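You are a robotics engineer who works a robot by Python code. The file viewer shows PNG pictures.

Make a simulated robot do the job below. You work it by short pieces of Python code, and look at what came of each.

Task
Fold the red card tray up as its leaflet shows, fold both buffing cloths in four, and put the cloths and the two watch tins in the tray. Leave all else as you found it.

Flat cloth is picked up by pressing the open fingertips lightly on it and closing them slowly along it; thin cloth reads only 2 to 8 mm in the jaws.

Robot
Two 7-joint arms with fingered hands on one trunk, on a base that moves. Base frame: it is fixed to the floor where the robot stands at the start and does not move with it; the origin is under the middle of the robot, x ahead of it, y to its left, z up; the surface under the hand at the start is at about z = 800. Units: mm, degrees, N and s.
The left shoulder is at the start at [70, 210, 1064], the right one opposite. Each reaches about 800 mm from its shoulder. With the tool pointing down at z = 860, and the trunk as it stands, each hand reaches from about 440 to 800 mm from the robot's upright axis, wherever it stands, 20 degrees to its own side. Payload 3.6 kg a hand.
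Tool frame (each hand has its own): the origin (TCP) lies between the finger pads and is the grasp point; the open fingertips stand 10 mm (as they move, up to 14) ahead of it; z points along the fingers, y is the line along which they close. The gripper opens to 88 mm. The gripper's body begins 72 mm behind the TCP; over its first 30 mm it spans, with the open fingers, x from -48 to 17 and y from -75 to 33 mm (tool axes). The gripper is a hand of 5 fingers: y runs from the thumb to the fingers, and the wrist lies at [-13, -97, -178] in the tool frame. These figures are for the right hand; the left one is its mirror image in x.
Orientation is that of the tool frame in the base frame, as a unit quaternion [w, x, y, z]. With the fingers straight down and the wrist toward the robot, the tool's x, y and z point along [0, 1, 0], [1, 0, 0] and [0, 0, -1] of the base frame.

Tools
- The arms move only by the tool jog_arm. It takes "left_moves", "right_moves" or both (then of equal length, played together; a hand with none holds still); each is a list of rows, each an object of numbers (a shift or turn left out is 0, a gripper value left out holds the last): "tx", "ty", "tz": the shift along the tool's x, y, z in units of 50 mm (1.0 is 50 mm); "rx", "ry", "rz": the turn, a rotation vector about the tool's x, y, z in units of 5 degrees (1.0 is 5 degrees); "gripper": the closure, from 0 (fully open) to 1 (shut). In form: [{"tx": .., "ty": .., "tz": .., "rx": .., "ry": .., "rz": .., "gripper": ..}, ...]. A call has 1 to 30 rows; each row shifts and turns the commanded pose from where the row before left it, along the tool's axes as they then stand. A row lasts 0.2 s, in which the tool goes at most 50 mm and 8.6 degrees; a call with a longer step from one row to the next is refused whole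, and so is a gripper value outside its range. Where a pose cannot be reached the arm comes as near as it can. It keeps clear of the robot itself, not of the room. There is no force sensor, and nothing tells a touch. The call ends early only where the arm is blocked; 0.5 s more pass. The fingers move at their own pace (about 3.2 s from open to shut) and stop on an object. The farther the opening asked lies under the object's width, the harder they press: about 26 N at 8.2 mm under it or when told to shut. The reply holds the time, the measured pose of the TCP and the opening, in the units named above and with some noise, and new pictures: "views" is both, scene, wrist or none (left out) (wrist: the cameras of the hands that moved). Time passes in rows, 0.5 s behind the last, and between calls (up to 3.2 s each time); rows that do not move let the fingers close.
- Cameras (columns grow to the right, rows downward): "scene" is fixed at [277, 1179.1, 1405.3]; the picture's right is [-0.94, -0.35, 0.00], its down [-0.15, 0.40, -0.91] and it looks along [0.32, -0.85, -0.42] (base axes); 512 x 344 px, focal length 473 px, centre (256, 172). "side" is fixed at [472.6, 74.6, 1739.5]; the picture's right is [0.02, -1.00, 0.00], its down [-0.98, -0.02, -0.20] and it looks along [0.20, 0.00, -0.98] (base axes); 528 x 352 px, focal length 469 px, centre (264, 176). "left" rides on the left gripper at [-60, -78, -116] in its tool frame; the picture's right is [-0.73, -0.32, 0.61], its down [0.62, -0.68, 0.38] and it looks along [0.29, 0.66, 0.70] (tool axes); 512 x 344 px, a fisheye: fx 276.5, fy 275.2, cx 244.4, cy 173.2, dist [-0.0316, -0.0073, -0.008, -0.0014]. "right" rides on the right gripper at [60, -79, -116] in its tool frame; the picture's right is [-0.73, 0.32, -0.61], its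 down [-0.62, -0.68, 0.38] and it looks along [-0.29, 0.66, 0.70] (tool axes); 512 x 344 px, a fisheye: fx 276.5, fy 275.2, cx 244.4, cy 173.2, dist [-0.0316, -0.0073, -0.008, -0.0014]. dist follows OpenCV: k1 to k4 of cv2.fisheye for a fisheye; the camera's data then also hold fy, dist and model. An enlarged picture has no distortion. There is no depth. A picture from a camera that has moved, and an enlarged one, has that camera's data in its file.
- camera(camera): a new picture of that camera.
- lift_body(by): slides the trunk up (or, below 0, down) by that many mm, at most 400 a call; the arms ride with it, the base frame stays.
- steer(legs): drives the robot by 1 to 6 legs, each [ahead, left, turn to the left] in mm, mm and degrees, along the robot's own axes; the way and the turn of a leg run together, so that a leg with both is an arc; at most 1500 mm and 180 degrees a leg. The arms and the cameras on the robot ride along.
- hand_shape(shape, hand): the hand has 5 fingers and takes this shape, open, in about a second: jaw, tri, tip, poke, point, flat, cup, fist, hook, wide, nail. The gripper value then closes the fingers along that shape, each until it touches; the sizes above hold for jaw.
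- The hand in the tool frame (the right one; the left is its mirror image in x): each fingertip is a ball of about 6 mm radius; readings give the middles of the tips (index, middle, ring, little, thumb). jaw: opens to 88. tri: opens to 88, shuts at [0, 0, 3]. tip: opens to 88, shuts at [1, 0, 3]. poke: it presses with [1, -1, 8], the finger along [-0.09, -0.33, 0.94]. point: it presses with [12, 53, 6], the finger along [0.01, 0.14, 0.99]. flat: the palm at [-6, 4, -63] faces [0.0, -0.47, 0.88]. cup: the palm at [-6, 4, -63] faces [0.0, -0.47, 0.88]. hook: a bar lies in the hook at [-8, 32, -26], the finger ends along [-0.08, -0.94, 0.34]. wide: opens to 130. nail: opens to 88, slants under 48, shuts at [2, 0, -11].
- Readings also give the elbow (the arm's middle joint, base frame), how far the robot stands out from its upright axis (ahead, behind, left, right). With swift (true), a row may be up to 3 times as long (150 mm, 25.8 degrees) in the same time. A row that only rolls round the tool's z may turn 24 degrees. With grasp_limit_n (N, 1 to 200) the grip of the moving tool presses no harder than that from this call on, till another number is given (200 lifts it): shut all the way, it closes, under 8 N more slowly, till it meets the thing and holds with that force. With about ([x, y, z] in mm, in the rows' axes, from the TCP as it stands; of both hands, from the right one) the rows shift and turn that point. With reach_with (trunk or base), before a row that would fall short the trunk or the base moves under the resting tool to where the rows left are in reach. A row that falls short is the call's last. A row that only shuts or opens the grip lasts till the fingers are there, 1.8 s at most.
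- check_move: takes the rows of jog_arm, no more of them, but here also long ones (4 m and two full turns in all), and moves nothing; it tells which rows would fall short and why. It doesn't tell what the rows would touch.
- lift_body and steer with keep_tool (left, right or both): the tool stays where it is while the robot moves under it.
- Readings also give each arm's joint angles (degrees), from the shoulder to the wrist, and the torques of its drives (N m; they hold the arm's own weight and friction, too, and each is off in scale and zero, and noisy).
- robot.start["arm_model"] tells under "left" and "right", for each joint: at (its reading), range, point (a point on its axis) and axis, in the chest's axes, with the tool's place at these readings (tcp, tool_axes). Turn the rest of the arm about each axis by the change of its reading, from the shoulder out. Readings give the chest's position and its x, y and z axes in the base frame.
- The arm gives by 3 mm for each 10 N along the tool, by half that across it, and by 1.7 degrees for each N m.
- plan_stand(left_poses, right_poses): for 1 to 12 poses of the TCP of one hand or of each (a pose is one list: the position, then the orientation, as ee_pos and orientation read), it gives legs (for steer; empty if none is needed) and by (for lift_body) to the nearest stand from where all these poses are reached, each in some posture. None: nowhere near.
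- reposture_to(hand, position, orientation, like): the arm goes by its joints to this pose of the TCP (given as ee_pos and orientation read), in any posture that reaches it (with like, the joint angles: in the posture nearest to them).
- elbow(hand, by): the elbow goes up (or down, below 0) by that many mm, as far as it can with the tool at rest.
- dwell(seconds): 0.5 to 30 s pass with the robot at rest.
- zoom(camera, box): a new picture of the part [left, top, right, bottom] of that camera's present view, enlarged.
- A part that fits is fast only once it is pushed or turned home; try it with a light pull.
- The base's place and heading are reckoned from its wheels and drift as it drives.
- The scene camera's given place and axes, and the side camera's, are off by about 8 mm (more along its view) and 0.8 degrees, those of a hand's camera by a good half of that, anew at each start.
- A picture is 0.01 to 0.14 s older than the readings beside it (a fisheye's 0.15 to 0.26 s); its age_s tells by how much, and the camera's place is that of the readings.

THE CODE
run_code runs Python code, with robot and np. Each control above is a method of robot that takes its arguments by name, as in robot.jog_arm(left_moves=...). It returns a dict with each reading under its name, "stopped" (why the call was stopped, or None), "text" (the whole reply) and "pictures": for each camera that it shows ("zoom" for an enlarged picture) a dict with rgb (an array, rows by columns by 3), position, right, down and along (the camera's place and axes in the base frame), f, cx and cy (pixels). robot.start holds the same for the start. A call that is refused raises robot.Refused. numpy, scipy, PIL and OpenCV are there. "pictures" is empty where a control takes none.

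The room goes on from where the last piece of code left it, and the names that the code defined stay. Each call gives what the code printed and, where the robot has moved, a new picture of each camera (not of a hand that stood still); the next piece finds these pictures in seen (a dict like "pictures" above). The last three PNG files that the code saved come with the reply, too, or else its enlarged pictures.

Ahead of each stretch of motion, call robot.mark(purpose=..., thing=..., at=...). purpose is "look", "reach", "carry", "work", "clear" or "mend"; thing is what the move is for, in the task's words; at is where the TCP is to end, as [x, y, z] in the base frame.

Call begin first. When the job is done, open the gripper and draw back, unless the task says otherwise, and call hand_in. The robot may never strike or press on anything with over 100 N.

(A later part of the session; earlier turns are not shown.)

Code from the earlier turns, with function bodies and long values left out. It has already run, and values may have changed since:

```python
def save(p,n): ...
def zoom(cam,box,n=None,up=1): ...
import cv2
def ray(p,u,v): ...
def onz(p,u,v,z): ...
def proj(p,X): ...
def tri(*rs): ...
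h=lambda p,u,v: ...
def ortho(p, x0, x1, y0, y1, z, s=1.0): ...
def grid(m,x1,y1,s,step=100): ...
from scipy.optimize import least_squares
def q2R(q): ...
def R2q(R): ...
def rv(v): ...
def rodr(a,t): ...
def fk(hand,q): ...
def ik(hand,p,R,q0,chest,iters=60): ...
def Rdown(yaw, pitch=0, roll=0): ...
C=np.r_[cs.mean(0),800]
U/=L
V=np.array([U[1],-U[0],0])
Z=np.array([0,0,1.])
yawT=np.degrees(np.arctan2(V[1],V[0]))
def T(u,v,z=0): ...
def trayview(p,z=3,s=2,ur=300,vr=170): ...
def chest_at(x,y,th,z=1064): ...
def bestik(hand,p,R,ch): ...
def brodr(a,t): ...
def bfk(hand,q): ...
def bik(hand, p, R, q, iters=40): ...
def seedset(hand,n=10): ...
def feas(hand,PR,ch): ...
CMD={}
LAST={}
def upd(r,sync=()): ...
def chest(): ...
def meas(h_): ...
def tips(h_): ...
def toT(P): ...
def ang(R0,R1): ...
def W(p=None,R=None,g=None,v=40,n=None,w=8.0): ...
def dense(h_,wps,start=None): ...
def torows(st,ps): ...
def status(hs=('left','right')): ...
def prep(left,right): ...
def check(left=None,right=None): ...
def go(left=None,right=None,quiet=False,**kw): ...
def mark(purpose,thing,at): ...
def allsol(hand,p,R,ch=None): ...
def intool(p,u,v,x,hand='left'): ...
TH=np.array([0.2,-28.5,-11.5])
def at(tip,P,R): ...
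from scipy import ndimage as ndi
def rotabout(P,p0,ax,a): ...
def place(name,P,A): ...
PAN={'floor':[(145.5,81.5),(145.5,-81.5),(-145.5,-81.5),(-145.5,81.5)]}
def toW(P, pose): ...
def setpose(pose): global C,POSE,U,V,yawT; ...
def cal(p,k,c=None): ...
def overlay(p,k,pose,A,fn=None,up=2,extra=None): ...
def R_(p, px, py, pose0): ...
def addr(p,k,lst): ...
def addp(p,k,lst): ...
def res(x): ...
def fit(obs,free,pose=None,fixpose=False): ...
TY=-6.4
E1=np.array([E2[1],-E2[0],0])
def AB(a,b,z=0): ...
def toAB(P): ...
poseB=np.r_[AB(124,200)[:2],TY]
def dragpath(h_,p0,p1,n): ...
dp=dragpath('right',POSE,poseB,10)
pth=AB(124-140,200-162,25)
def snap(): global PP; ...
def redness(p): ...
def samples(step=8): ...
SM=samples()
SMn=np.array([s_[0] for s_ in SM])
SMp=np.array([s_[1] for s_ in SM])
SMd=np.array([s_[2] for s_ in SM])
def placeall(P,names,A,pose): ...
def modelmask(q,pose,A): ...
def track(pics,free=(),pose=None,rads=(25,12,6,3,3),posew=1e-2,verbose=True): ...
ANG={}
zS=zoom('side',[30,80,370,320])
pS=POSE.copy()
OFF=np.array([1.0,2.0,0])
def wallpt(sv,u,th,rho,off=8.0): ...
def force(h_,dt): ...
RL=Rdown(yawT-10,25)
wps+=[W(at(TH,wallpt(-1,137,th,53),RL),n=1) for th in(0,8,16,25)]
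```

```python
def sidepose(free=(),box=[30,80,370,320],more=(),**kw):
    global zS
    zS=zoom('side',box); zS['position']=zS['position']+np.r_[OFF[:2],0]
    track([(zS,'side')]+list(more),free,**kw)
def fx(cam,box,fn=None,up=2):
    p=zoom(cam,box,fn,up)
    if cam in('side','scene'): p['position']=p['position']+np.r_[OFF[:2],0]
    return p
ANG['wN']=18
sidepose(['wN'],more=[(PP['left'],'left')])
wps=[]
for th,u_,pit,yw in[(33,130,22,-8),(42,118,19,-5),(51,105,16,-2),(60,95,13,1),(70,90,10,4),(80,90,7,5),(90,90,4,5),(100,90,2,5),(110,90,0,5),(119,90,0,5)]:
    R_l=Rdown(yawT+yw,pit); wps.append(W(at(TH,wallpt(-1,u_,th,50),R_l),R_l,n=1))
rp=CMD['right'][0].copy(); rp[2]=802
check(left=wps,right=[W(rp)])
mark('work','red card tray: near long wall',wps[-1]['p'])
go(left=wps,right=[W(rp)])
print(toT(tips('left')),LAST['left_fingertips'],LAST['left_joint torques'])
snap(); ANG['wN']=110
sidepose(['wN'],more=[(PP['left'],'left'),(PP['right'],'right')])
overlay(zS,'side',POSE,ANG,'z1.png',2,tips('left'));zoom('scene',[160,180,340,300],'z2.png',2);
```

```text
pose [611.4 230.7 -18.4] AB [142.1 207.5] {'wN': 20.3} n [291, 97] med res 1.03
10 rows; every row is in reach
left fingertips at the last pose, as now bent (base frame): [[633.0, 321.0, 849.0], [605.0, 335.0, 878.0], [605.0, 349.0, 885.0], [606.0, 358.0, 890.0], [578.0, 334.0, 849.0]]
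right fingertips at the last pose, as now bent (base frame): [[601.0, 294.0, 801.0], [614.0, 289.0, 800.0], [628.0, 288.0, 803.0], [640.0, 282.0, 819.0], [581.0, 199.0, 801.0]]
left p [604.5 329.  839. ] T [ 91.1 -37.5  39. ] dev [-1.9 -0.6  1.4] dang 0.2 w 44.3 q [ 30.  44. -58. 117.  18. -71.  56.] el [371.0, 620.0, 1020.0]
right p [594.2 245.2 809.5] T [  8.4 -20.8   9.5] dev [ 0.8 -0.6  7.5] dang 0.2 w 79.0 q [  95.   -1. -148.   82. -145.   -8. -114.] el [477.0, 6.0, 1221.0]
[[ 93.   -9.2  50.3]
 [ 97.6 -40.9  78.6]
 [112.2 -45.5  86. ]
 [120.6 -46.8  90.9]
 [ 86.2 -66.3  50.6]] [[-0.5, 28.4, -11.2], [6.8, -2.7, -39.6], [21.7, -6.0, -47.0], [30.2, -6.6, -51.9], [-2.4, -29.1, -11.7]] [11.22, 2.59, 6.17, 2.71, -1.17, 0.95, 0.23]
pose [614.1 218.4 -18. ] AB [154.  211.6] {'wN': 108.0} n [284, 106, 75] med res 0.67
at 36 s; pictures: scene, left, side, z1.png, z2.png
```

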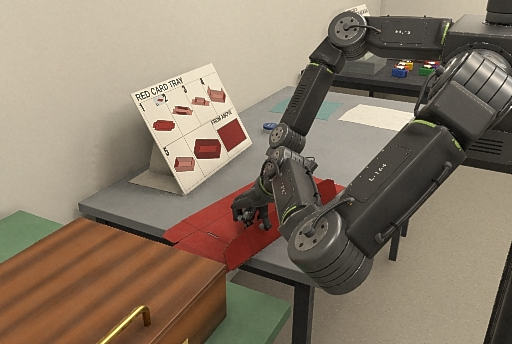

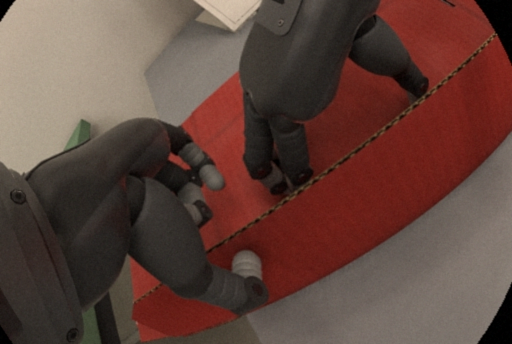

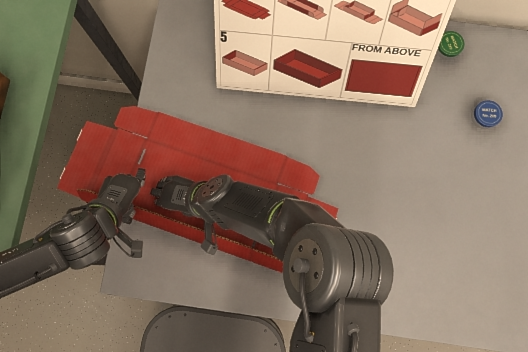

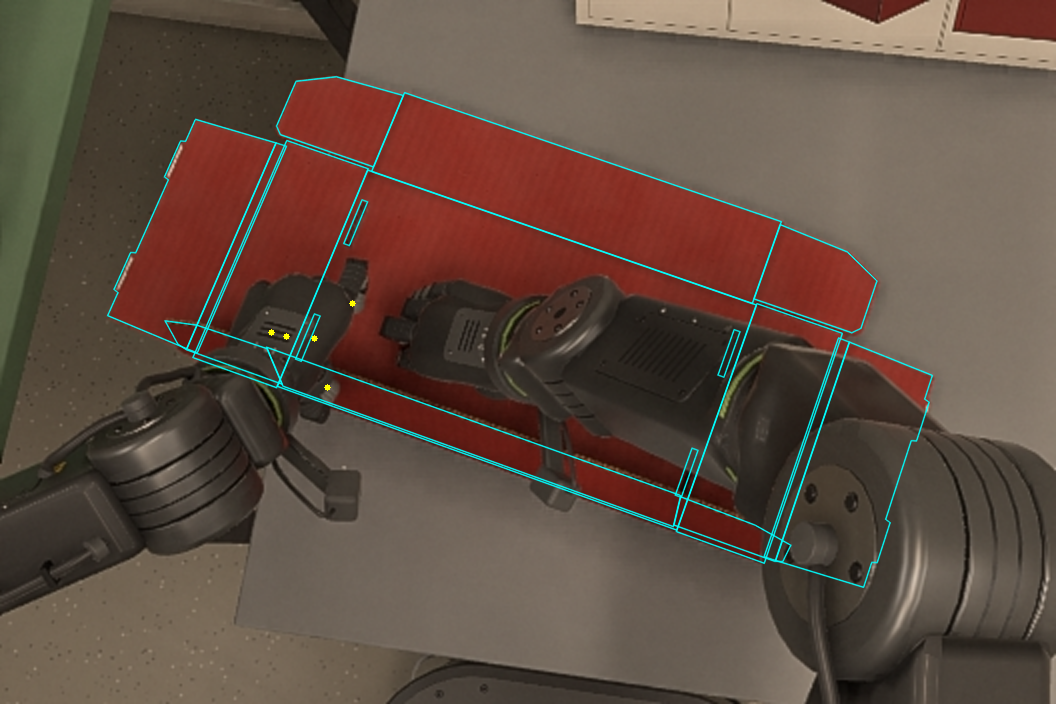

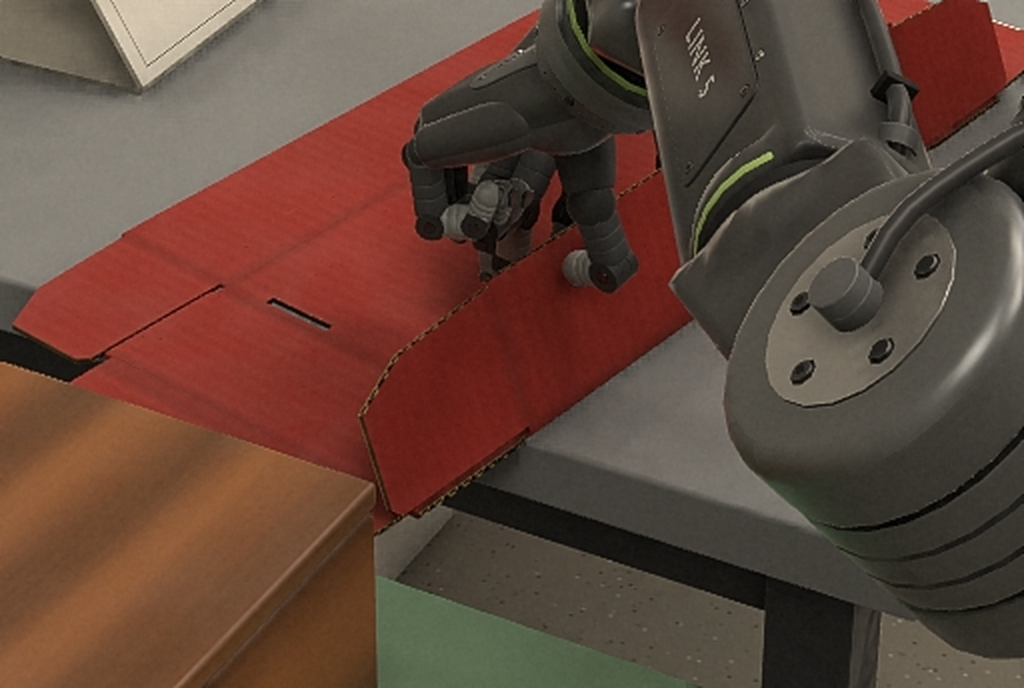

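```python
R_l=CMD['left'][1]
wps=[W(at(TH,wallpt(-1,86,th,50),R_l),n=1) for th in(100,86,74)]
mark('work','red card tray: near long wall',wps[-1]['p'])
go(left=wps)
print(toT(tips('left')),LAST['left_fingertips'],LAST['left_joint torques'])
snap(); ANG['wN']=85
sidepose(['wN'],more=[(PP['left'],'left'),(PP['right'],'right'),(fx('scene',[160,180,340,300],'z2.png'),'scene')])
overlay(PP['left'],'left',POSE,ANG,'z1.png',2,tips('left'));
```

```text
left p [569.6 323.4 835.6] T [ 86.2 -74.8  35.6] dev [-0.8 -1.7 -0.3] dang 0.2 w 44.3 q [ 26.  45. -59. 122.  13. -74.  60.] el [357.0, 624.0, 1013.0]
[[  87.9  -46.4   46.9]
 [  92.7  -78.1   75.2]
 [ 107.3  -82.6   82.6]
 [ 115.7  -83.9   87.5]
 [  82.7 -103.9   47.4]] [[-0.5, 28.4, -11.2], [6.8, -2.7, -39.6], [21.7, -6.0, -47.0], [30.2, -6.6, -51.9], [-1.2, -29.3, -11.9]] [8.95, 3.34, 4.6, 2.86, -0.47, 0.46, 0.12]
pose [614.6 218.3 -18. ] AB [154.  212.1] {'wN': 74.7} n [250, 90, 50, 101] med res 0.48
at 40 s; pictures: scene, left, side, z2.png, z1.png
```

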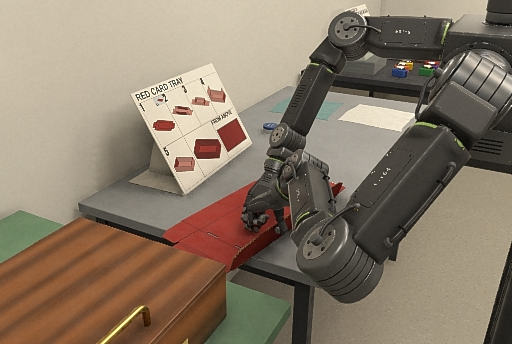

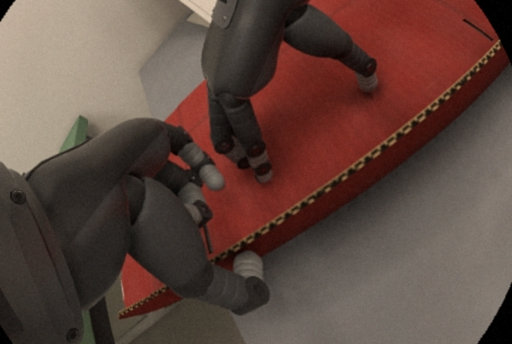

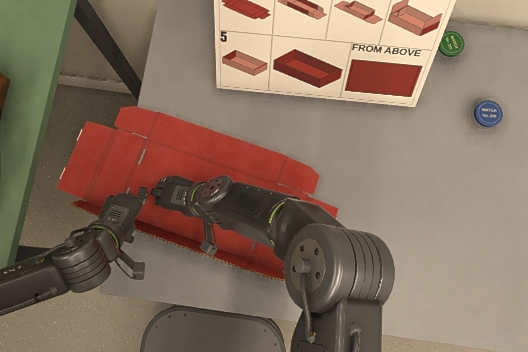

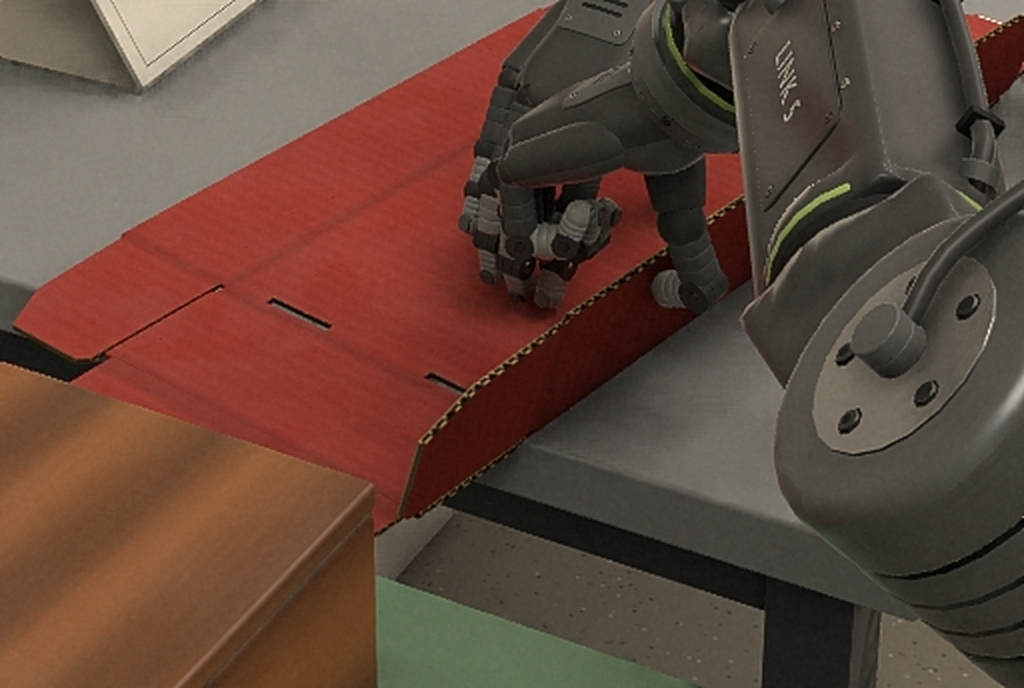

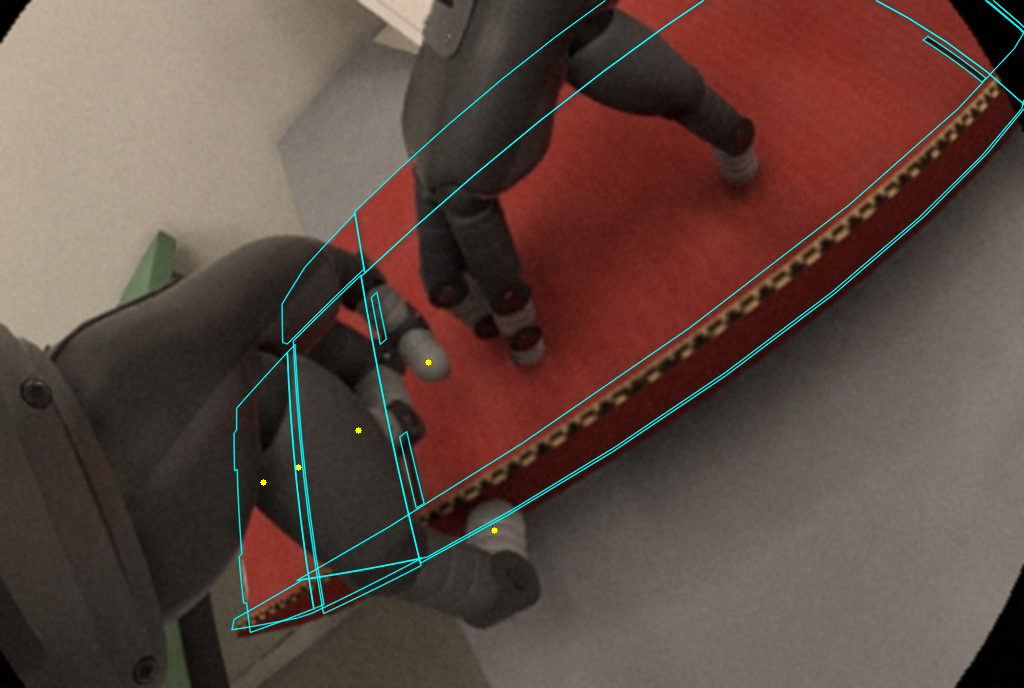

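```python
R_l=Rdown(yawT+5,8)
wps=[W(at(TH,wallpt(-1,84,62,50),R_l),R_l,n=1),W(at(TH,wallpt(-1,84,50,50),R_l),n=1)]
mark('work','red card tray: near long wall',wps[-1]['p'])
go(left=wps)
print(toT(tips('left')),LAST['left_fingertips'],LAST['left_joint torques'])
snap(); ANG['wN']=62
zc=fx('scene',[160,180,340,300])
sidepose(['wN'],more=[(PP['right'],'right'),(zc,'scene')])
overlay(PP['left'],'left',POSE,ANG,'z1.png',2,tips('left'));overlay(zc,'scene',POSE,ANG,'z2.png',2,tips('left'));
```

```text
left p [555.5 327.2 826.9] T [ 85.3 -89.8  26.9] dev [-0.1 -1.1 -0.3] dang 0.3 w 45.0 q [ 19.  47. -60. 125.  -1. -69.  66.] el [330.0, 636.0, 1008.0]
[[  87.1  -63.2   41.8]
 [  91.4  -98.3   65.8]
 [ 105.9 -103.8   72.7]
 [ 114.3 -105.8   77.4]
 [  81.3 -120.3   33.6]] [[-0.5, 28.4, -11.2], [6.8, -2.7, -39.6], [21.7, -6.0, -47.0], [30.2, -6.6, -51.9], [-1.4, -29.6, -10.8]] [7.5, 4.49, 4.02, 3.37, -0.49, 0.27, 0.1]
pose [614.6 218.2 -18. ] AB [154.2 212.1] {'wN': 60.5} n [253, 39, 108] med res 0.42
at 44 s; pictures: scene, left, side, z1.png, z2.png
```

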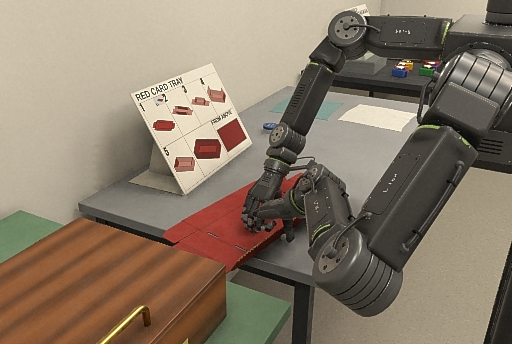

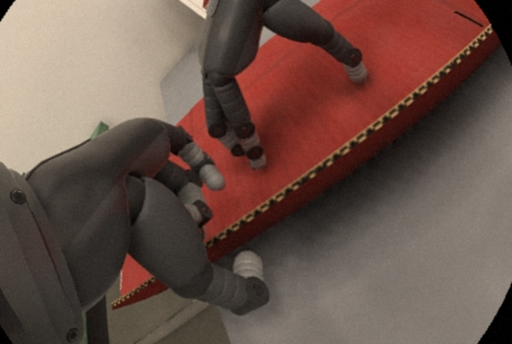

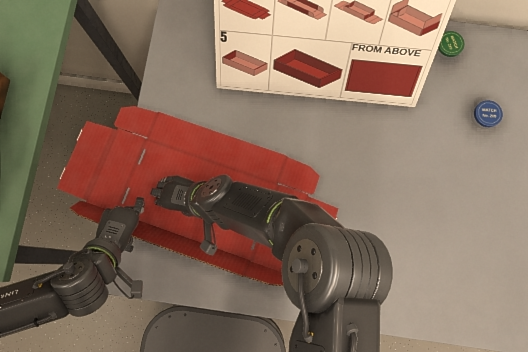

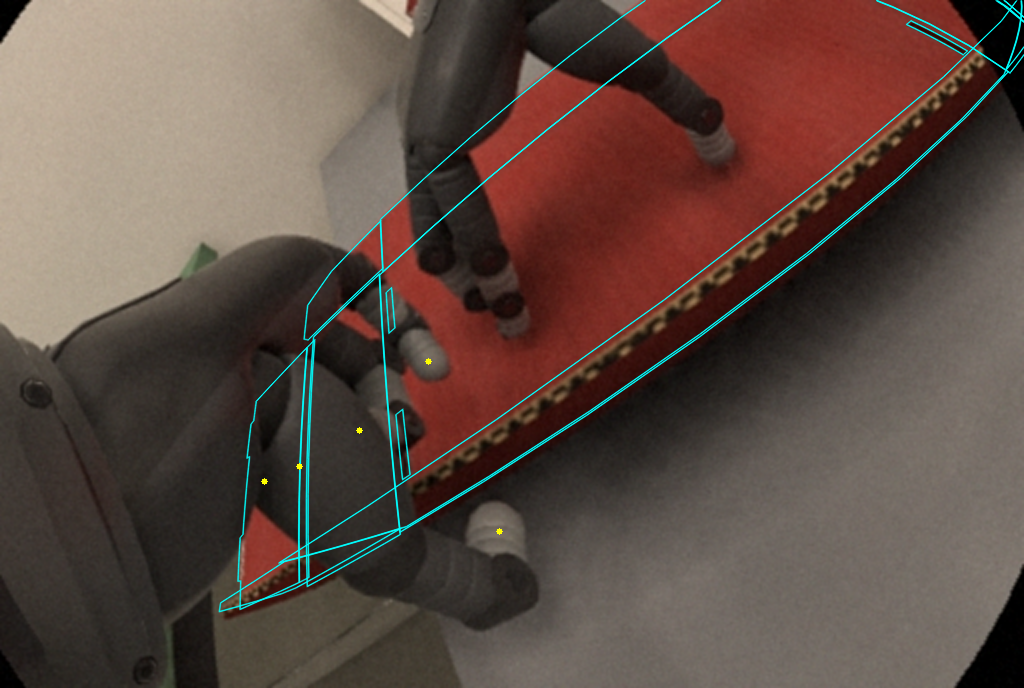

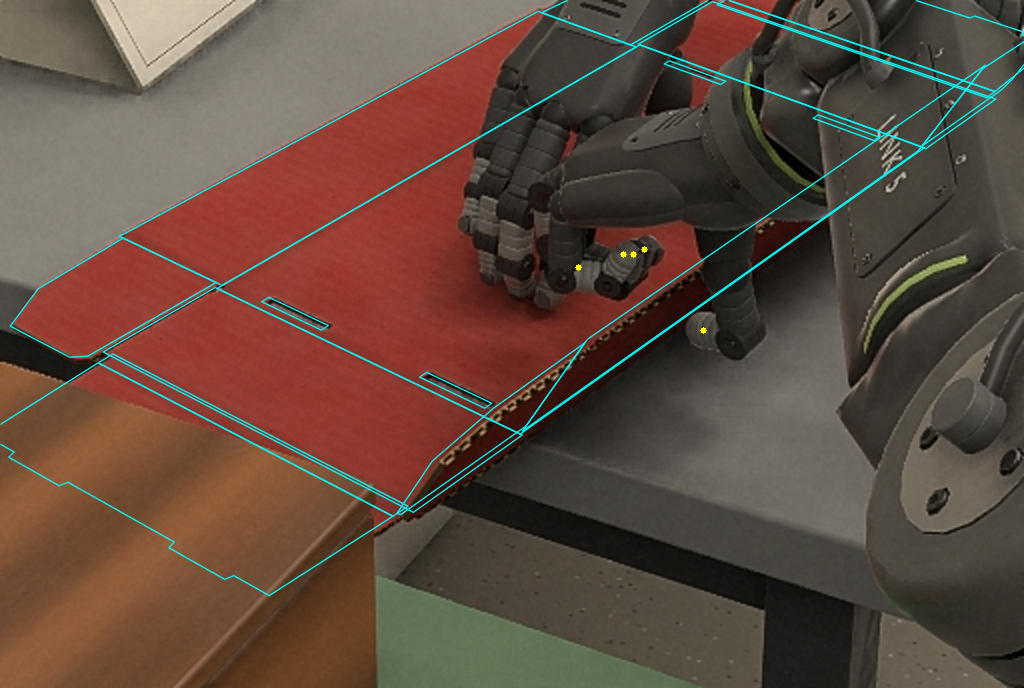

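```python
R_l=Rdown(yawT,8)
mark('reach','red card tray: near long wall',T(95,-88,44))
go(left=[W(T(88,-103,42),R_l,n=1),W(T(95,-98,82),n=2)],quiet=True)
upd(robot.hand_shape(shape='jaw',hand='left')); CMD['left'][2]=0.
go(left=[W(T(95,-90,46),g=0.3,n=3),W(g=1.0,n=1)],grasp_limit_n=12)
print(LAST['left_fingertips'],toT(tips('left')))
snap(); ANG['wN']=80
zc=fx('scene',[160,180,340,300])
sidepose(['wN'],more=[(PP['right'],'right'),(zc,'scene')])
overlay(zc,'scene',POSE,ANG,'z2.png',2,tips('left'));
```

```text
left p [558.  335.  846.8] T [ 93.7 -89.9  46.8] dev [-0.3 -1.3  0.8] dang 0.3 w 2.2 q [ 22.  52. -60. 128.   5. -65.  62.] el [335.0, 653.0, 1029.0]
[[-4.8, -2.5, 0.8], [7.1, -1.1, 2.6], [23.5, -2.5, 0.4], [35.9, -0.5, -10.9], [-0.5, -13.3, 2.1]] [[  88.9  -92.2   45.7]
 [ 100.8  -90.6   44.1]
 [ 117.2  -92.2   46. ]
 [ 129.6  -91.7   57.5]
 [  93.3 -102.7   42.9]]
pose [614.6 218.  -18. ] AB [154.3 212.1] {'wN': 72.3} n [252, 53, 106] med res 0.41
at 52 s; pictures: scene, left, side, z2.png
```

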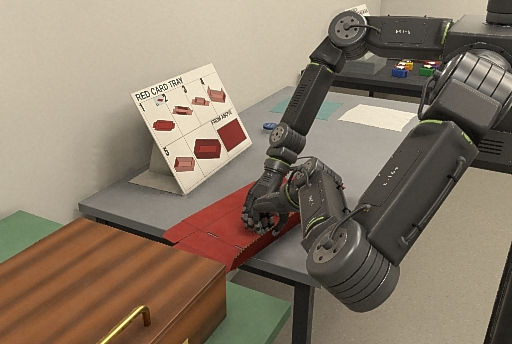

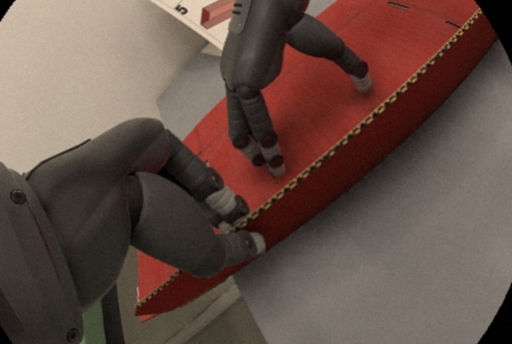

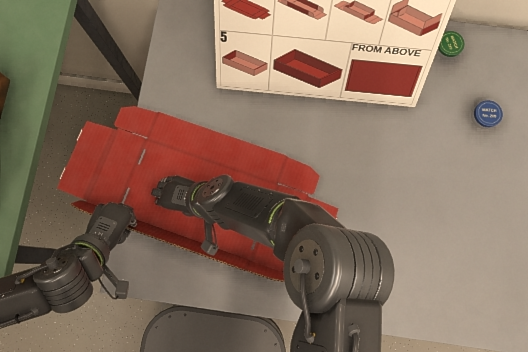

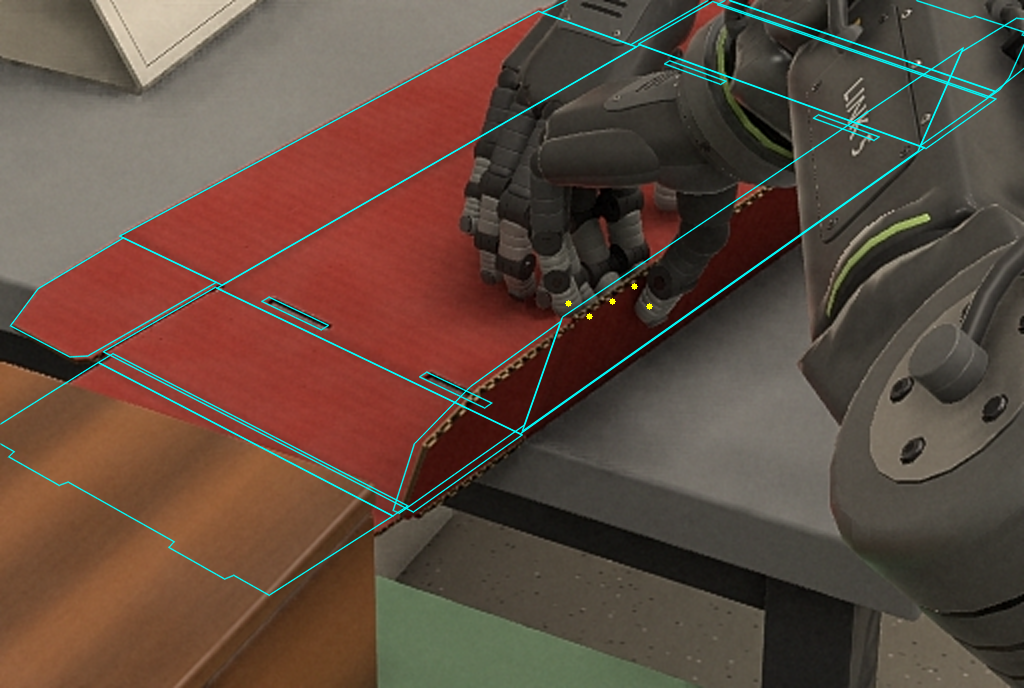

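```python
poseB=np.r_[AB(130,205)[:2]+OFF[:2],TY+3]
dl=dragpath('left',POSE,poseB,8)
def TB(pose,u,v,z): return toW(np.array([[u,v,z]],float),pose)[0]
RH=Rdown(poseB[2]+76,0.3)
rp=CMD['right'][0].copy(); rp[2]=828
dr=[W(rp,n=2),W(TB(poseB,-8,18,28),RH,n=8)]
check(left=[W(n=2)]+dl,right=dr)
mark('carry','red card tray',dl[-1]['p'])
go(left=[W(n=2)]+dl,right=dr)
snap(); sidepose(['wN'],pose=poseB)
print('corners',toAB(toW(np.array([[142.5,-143.5,0],[142.5,143.5,0],[279,57,0],[275,-75,0]]),POSE)))
print(toT(tips('right')))
overlay(zS,'side',POSE,ANG,'z2.png',2,tips('right'));
```

```text
10 rows; every row is in reach
left fingertips at the last pose, as now bent (base frame): [[524.0, 339.0, 844.0], [526.0, 353.0, 844.0], [526.0, 367.0, 847.0], [528.0, 379.0, 856.0], [513.0, 343.0, 842.0]]
right fingertips at the last pose, as now bent (base frame): [[639.0, 284.0, 827.0], [652.0, 280.0, 826.0], [666.0, 276.0, 829.0], [678.0, 270.0, 845.0], [614.0, 191.0, 827.0]]
left p [527.2 343.4 845.7] T [  92.3 -121.8   45.7] dev [ 0.2 -1.8 -0.3] dang 0.4 w 0.0 q [ 10.  46. -54. 134.  -7. -80.  69.] el [299.0, 636.1, 994.0]
right p [628.7 234.3 828.4] T [19.8  8.4 28.4] dev [-0.  -1.6  0.4] dang 0.3 w 85.9 q [  97.    0. -148.   78. -159.  -12.  -98.] el [476.0, 1.0, 1230.0]
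pose [612.3 240.1  -5.1] AB [132.6 207.3] {'wN': 67.1} n [243] med res 0.45
corners [[  -6.6   60.7    0. ]
 [ -13.1  347.6    0. ]
 [-147.6  258.1    0. ]
 [-140.6  126.2    0. ]]
[[ 46.5  22.6  26.5]
 [ 42.7  35.7  25.2]
 [ 40.   50.1  28.9]
 [ 34.9  62.3  44.8]
 [-53.1   5.9  27. ]]
at 58 s; pictures: scene, right, left, side, z2.png
```

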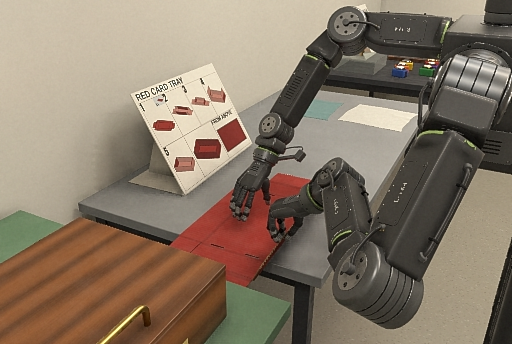

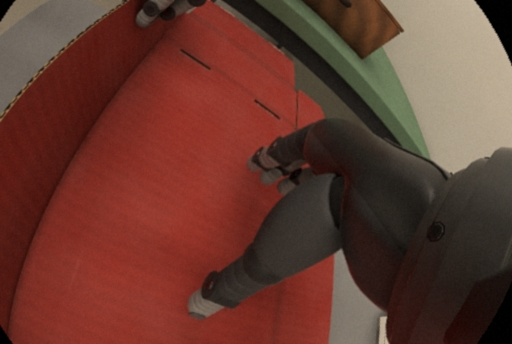

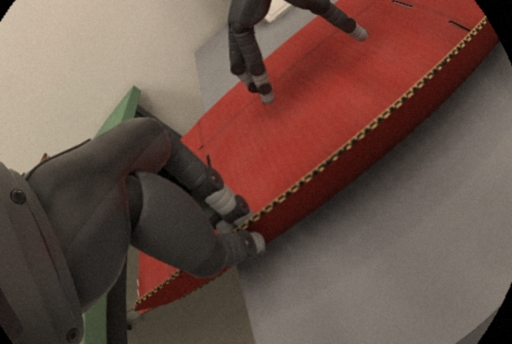

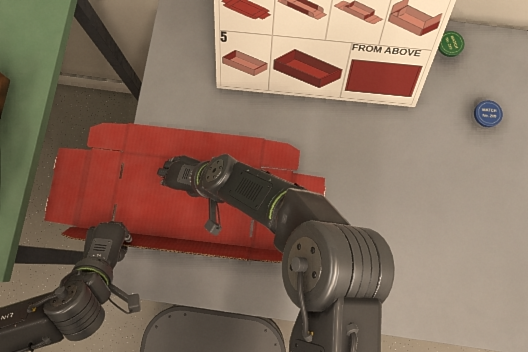

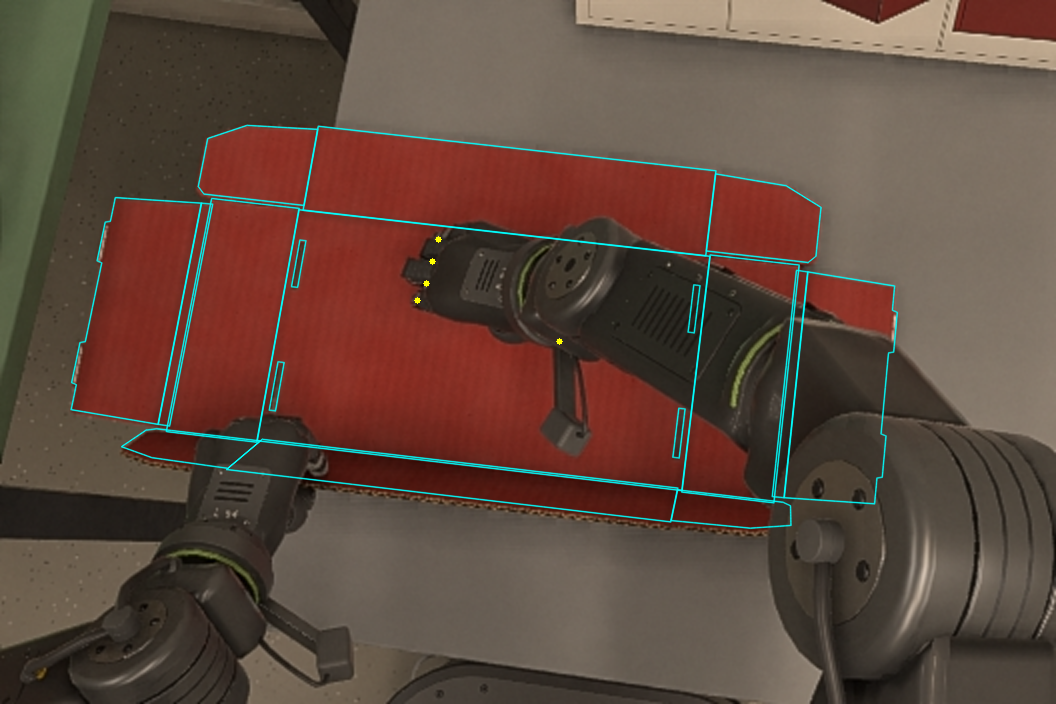

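```python
HZ=3.0
def wallpt(sv,u,th,rho,off=9.0):
    t=np.radians(th); return T(u,sv*(81.8+rho*np.cos(t)+off*np.sin(t)),3+rho*np.sin(t)-off*np.cos(t))
lp=CMD['left'][0]-7*E1
setpose(POSE+np.r_[(-7*E1)[:2],0])
TJ=np.array([0.3,-28.5,2.5])
R0_=Rdown(yawT,8); R1_=Rdown(yawT,0)
mark('work','red card tray: near long wall',at(TJ,wallpt(-1,95,147,50),R1_))
go(left=[W(lp,n=2),W(n=2),W(g=0.5,n=1)],right=[W(n=1),W(T(-8,18,12),n=2),W(T(-8,18,3),n=1)],quiet=True)
wps=[W(at(TJ,wallpt(-1,95,th,48),R0_),R0_,n=1) for th in(62,75,90,104)]+[W(at(TJ,wallpt(-1,95,th,49),R1_),R1_,n=1) for th in(117,129,139,147)]
go(left=wps)
print(toT(tips('left')),LAST['left_fingertips'])
snap(); ANG['wN']=143
zc=fx('scene',[160,180,340,300])
sidepose(['wN'],more=[(PP['right'],'right'),(zc,'scene')])
overlay(zc,'scene',POSE,ANG,'z2.png',2,tips('left'));overlay(PP['right'],'right',POSE,ANG,'z1.png',2,tips('left'));
```

```text
left p [603.6 341.9 841.3] T [ 93.6 -17.9  41.3] dev [-0.8 -1.   1.6] dang 0.3 w 47.1 q [ 24.  41. -50. 118.  14. -78.  58.] el [355.0, 610.0, 1000.0]
[[ 88.1   8.4  38.1]
 [102.5  10.   38.6]
 [116.9  10.6  41. ]
 [128.6  11.8  51.5]
 [ 93.9 -49.1  38.2]] [[-5.5, 26.3, 3.1], [8.9, 27.8, 2.6], [23.4, 28.4, 0.2], [35.1, 29.5, -10.3], [0.2, -31.2, 3.2]]
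pose [615.9 248.5  -5.8] AB [123.9 210. ] {'wN': 136.0} n [286, 77, 90] med res 0.70
at 63 s; pictures: scene, right, left, side, z2.png, z1.png
```

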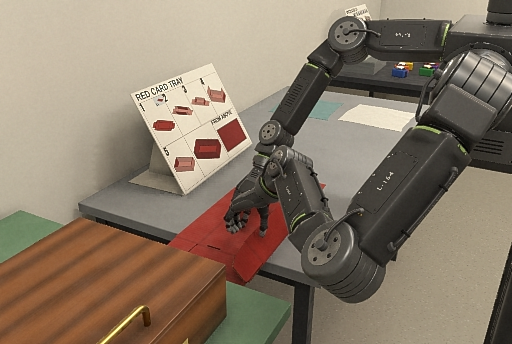

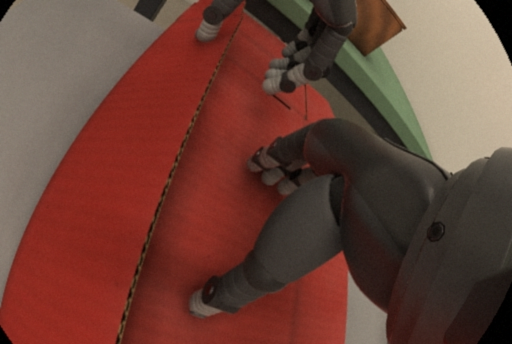

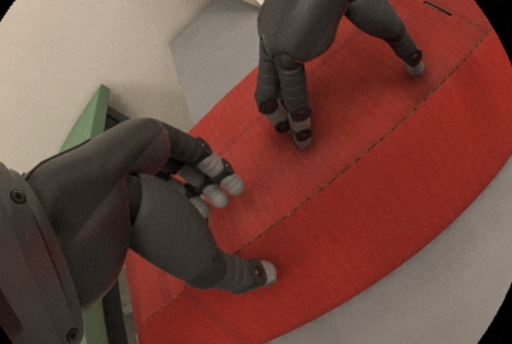

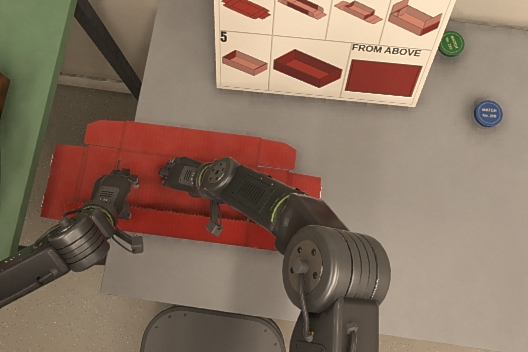

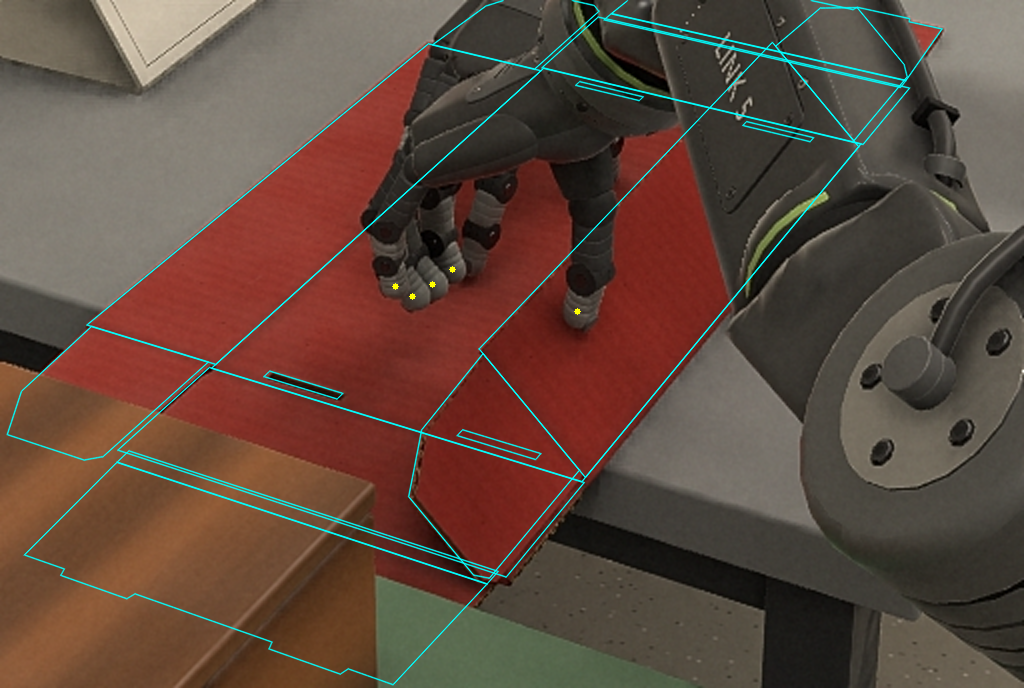

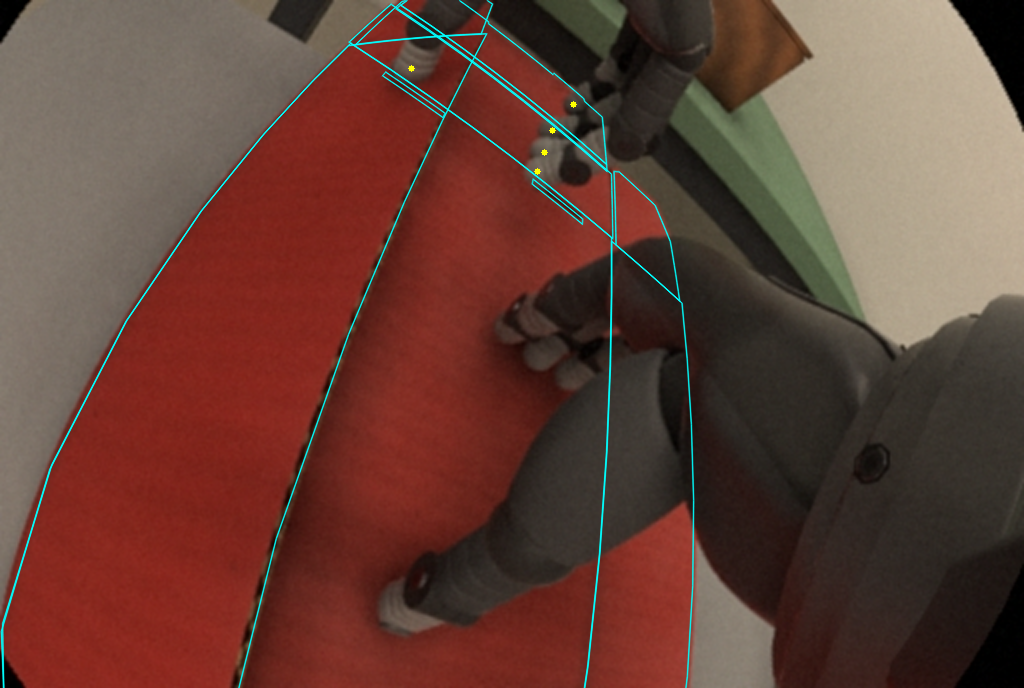

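```python
lp=CMD['left'][0]+8.5*(0.62*V-0.78*Z)
mark('work','red card tray: near long wall',lp)
go(left=[W(lp,n=2)],quiet=True); print(toT(tips('left'))[4])
snap(); ANG['wN']=145; zc=fx('scene',[160,180,340,300]); sidepose(['wN'],more=[(PP['right'],'right'),(zc,'scene')])
wps=[W(at(TJ,wallpt(-1,95,th,49),R1_),n=1) for th in(138,120,102,88,76)]
mark('clear','red card tray: near long wall',wps[-1]['p'])
go(left=wps)
print(toT(tips('left')),LAST['left_fingertips'])
snap(); ANG['wN']=88
zc=fx('scene',[160,180,340,300])
sidepose(['wN'],more=[(PP['right'],'right'),(zc,'scene')])
overlay(zc,'scene',POSE,ANG,'z2.png',2,tips('left'));overlay(PP['right'],'right',POSE,ANG,'z1.png',2,tips('left'));
```

```text
[ 92.5 -50.5  36.2]
pose [616.5 248.3  -6. ] AB [124.  210.6] {'wN': 134.3} n [262, 74, 90] med res 0.69
left p [553.4 348.8 851.1] T [ 93.3 -73.3  51.1] dev [ 0.4 -1.9  0.2] dang 0.1 w 43.4 q [ 24.  49. -57. 129.  11. -81.  68.] el [346.0, 640.0, 1021.0]
[[  88.2  -46.9   48. ]
 [ 102.6  -45.6   48.6]
 [ 117.1  -45.2   51. ]
 [ 128.8  -44.3   61.5]
 [  92.7 -102.2   48.9]] [[-5.5, 26.3, 3.1], [8.9, 27.8, 2.6], [23.4, 28.4, 0.2], [35.1, 29.5, -10.3], [-0.2, -28.9, 2.2]]
pose [617.  248.3  -6.1] AB [123.9 211.2] {'wN': 79.4} n [254, 46, 82] med res 0.51
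at 69 s; pictures: scene, right, left, side, z2.png, z1.png
```

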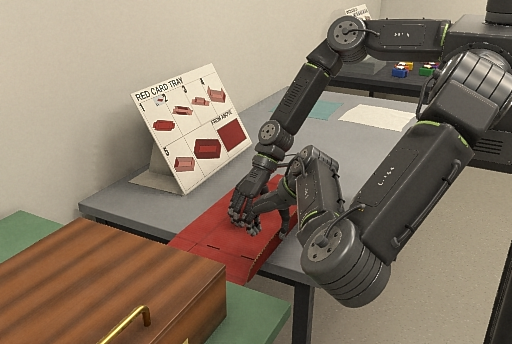

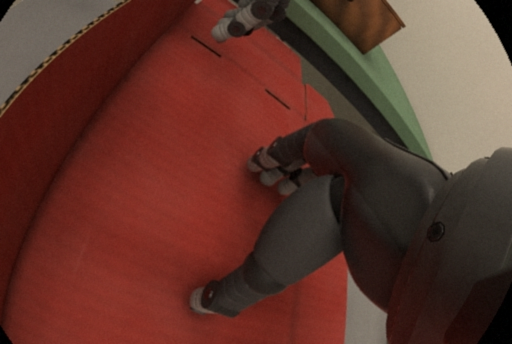

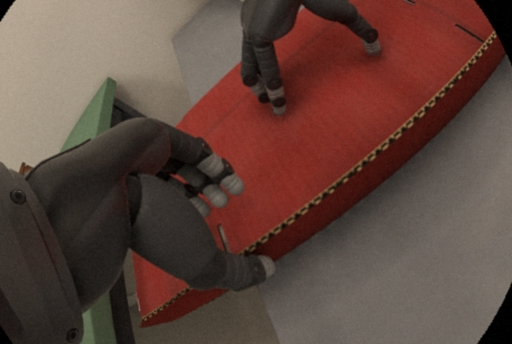

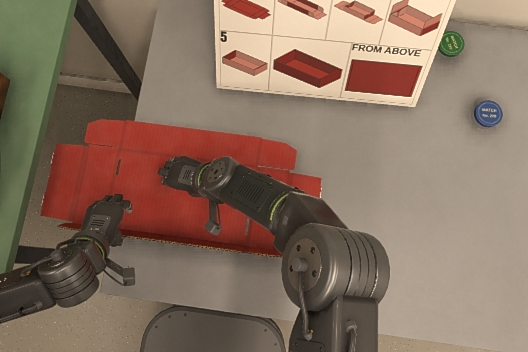

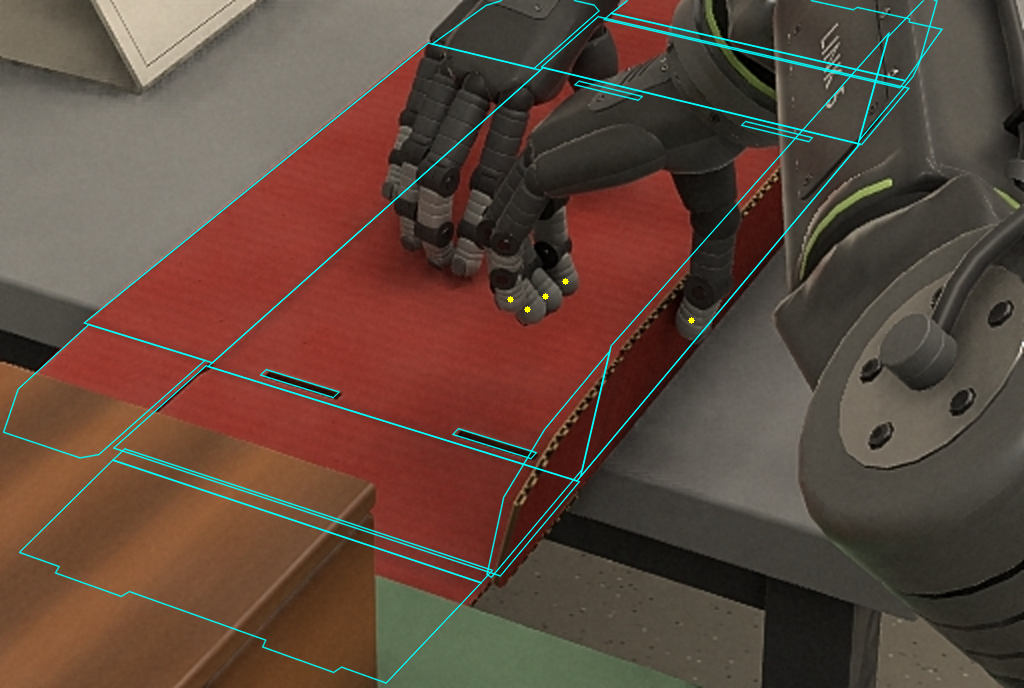

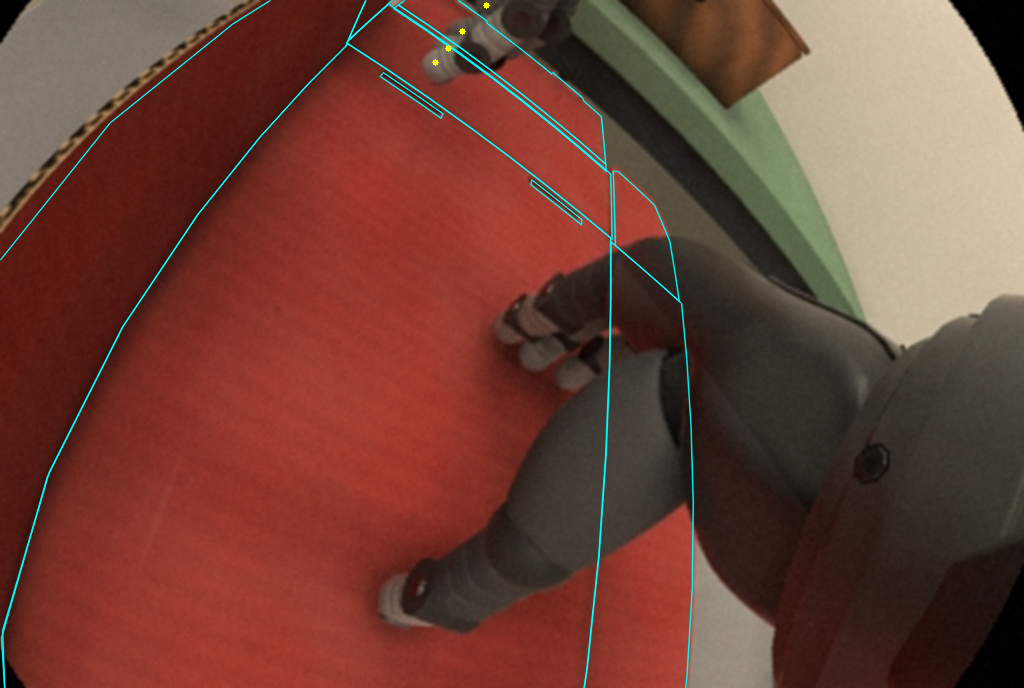

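```python
RK=Rdown(yawT,-10)
mark('reach','red card tray: far long wall',T(140,150,35))
go(left=[W(T(97,-78,88),g=0.3,n=2),W(T(125,20,105),Rdown(yawT,-4),g=0,n=3)],quiet=True,grasp_limit_n=200)
upd(robot.hand_shape(shape='hook',hand='left')); CMD['left'][2]=0.; print(LAST['left_fingertips'])
RH=Rdown(yawT+79,0.3)
go(left=[W(T(140,125,75),RK,n=3),W(T(140,150,35),n=2)],right=[W(T(-8,12,21),n=1),W(T(-8,-25,21),RH,n=2),W(T(-8,-25,11),n=1),W(T(-8,-25,3),n=1)])
print(LAST['left_fingertips'],toT(tips('left')),toT(tips('right')))
snap()
zc=fx('scene',[140,150,320,270])
sidepose(['wN'],more=[(PP['right'],'right'),(zc,'scene')])
overlay(zc,'scene',POSE,ANG,'z2.png',2,tips('left'));overlay(PP['left'],'left',POSE,ANG,'z1.png',2,tips('left'));
```

```text
[[-7.8, 27.9, -13.9], [9.2, 33.1, -8.4], [24.3, 28.5, -11.9], [39.8, 21.5, -23.0], [-41.2, 41.1, -34.8]]
left p [780.7 369.2 835.7] T [137.6 149.9  35.7] dev [-0.4 -2.4  0.7] dang 0.2 w 39.7 q [ 63.  32. -78.  65.  53. -56.  40.] el [481.0, 548.0, 1099.0]
right p [591.9 241.8 810.3] T [ -9.2 -24.3  10.3] dev [ 0.6 -1.2  7.3] dang 1.2 w 86.8 q [  94.    4. -143.   85. -160.   -3. -102.] el [475.0, -17.0, 1213.0]
[[-7.4, 27.7, -14.3], [9.1, 30.9, -10.0], [24.3, 25.4, -13.2], [39.6, 17.6, -25.8], [-41.2, 41.1, -34.8]] [[130.  179.6  45. ]
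 [146.6 182.1  40.2]
 [161.8 177.3  44.4]
 [177.  171.8  58.2]
 [ 96.2 196.3  62.8]] [[ 41.8 -19.4   9.2]
 [ 38.3  -5.9   9.7]
 [ 35.7   8.1  11.9]
 [ 30.5  20.2  27.8]
 [-57.8 -33.9   8.8]]
pose [616.7 248.3  -6. ] AB [124.  210.8] {'wN': 79.9} n [255, 78, 101] med res 0.61
at 75 s; pictures: scene, right, left, side, z2.png, z1.png
```

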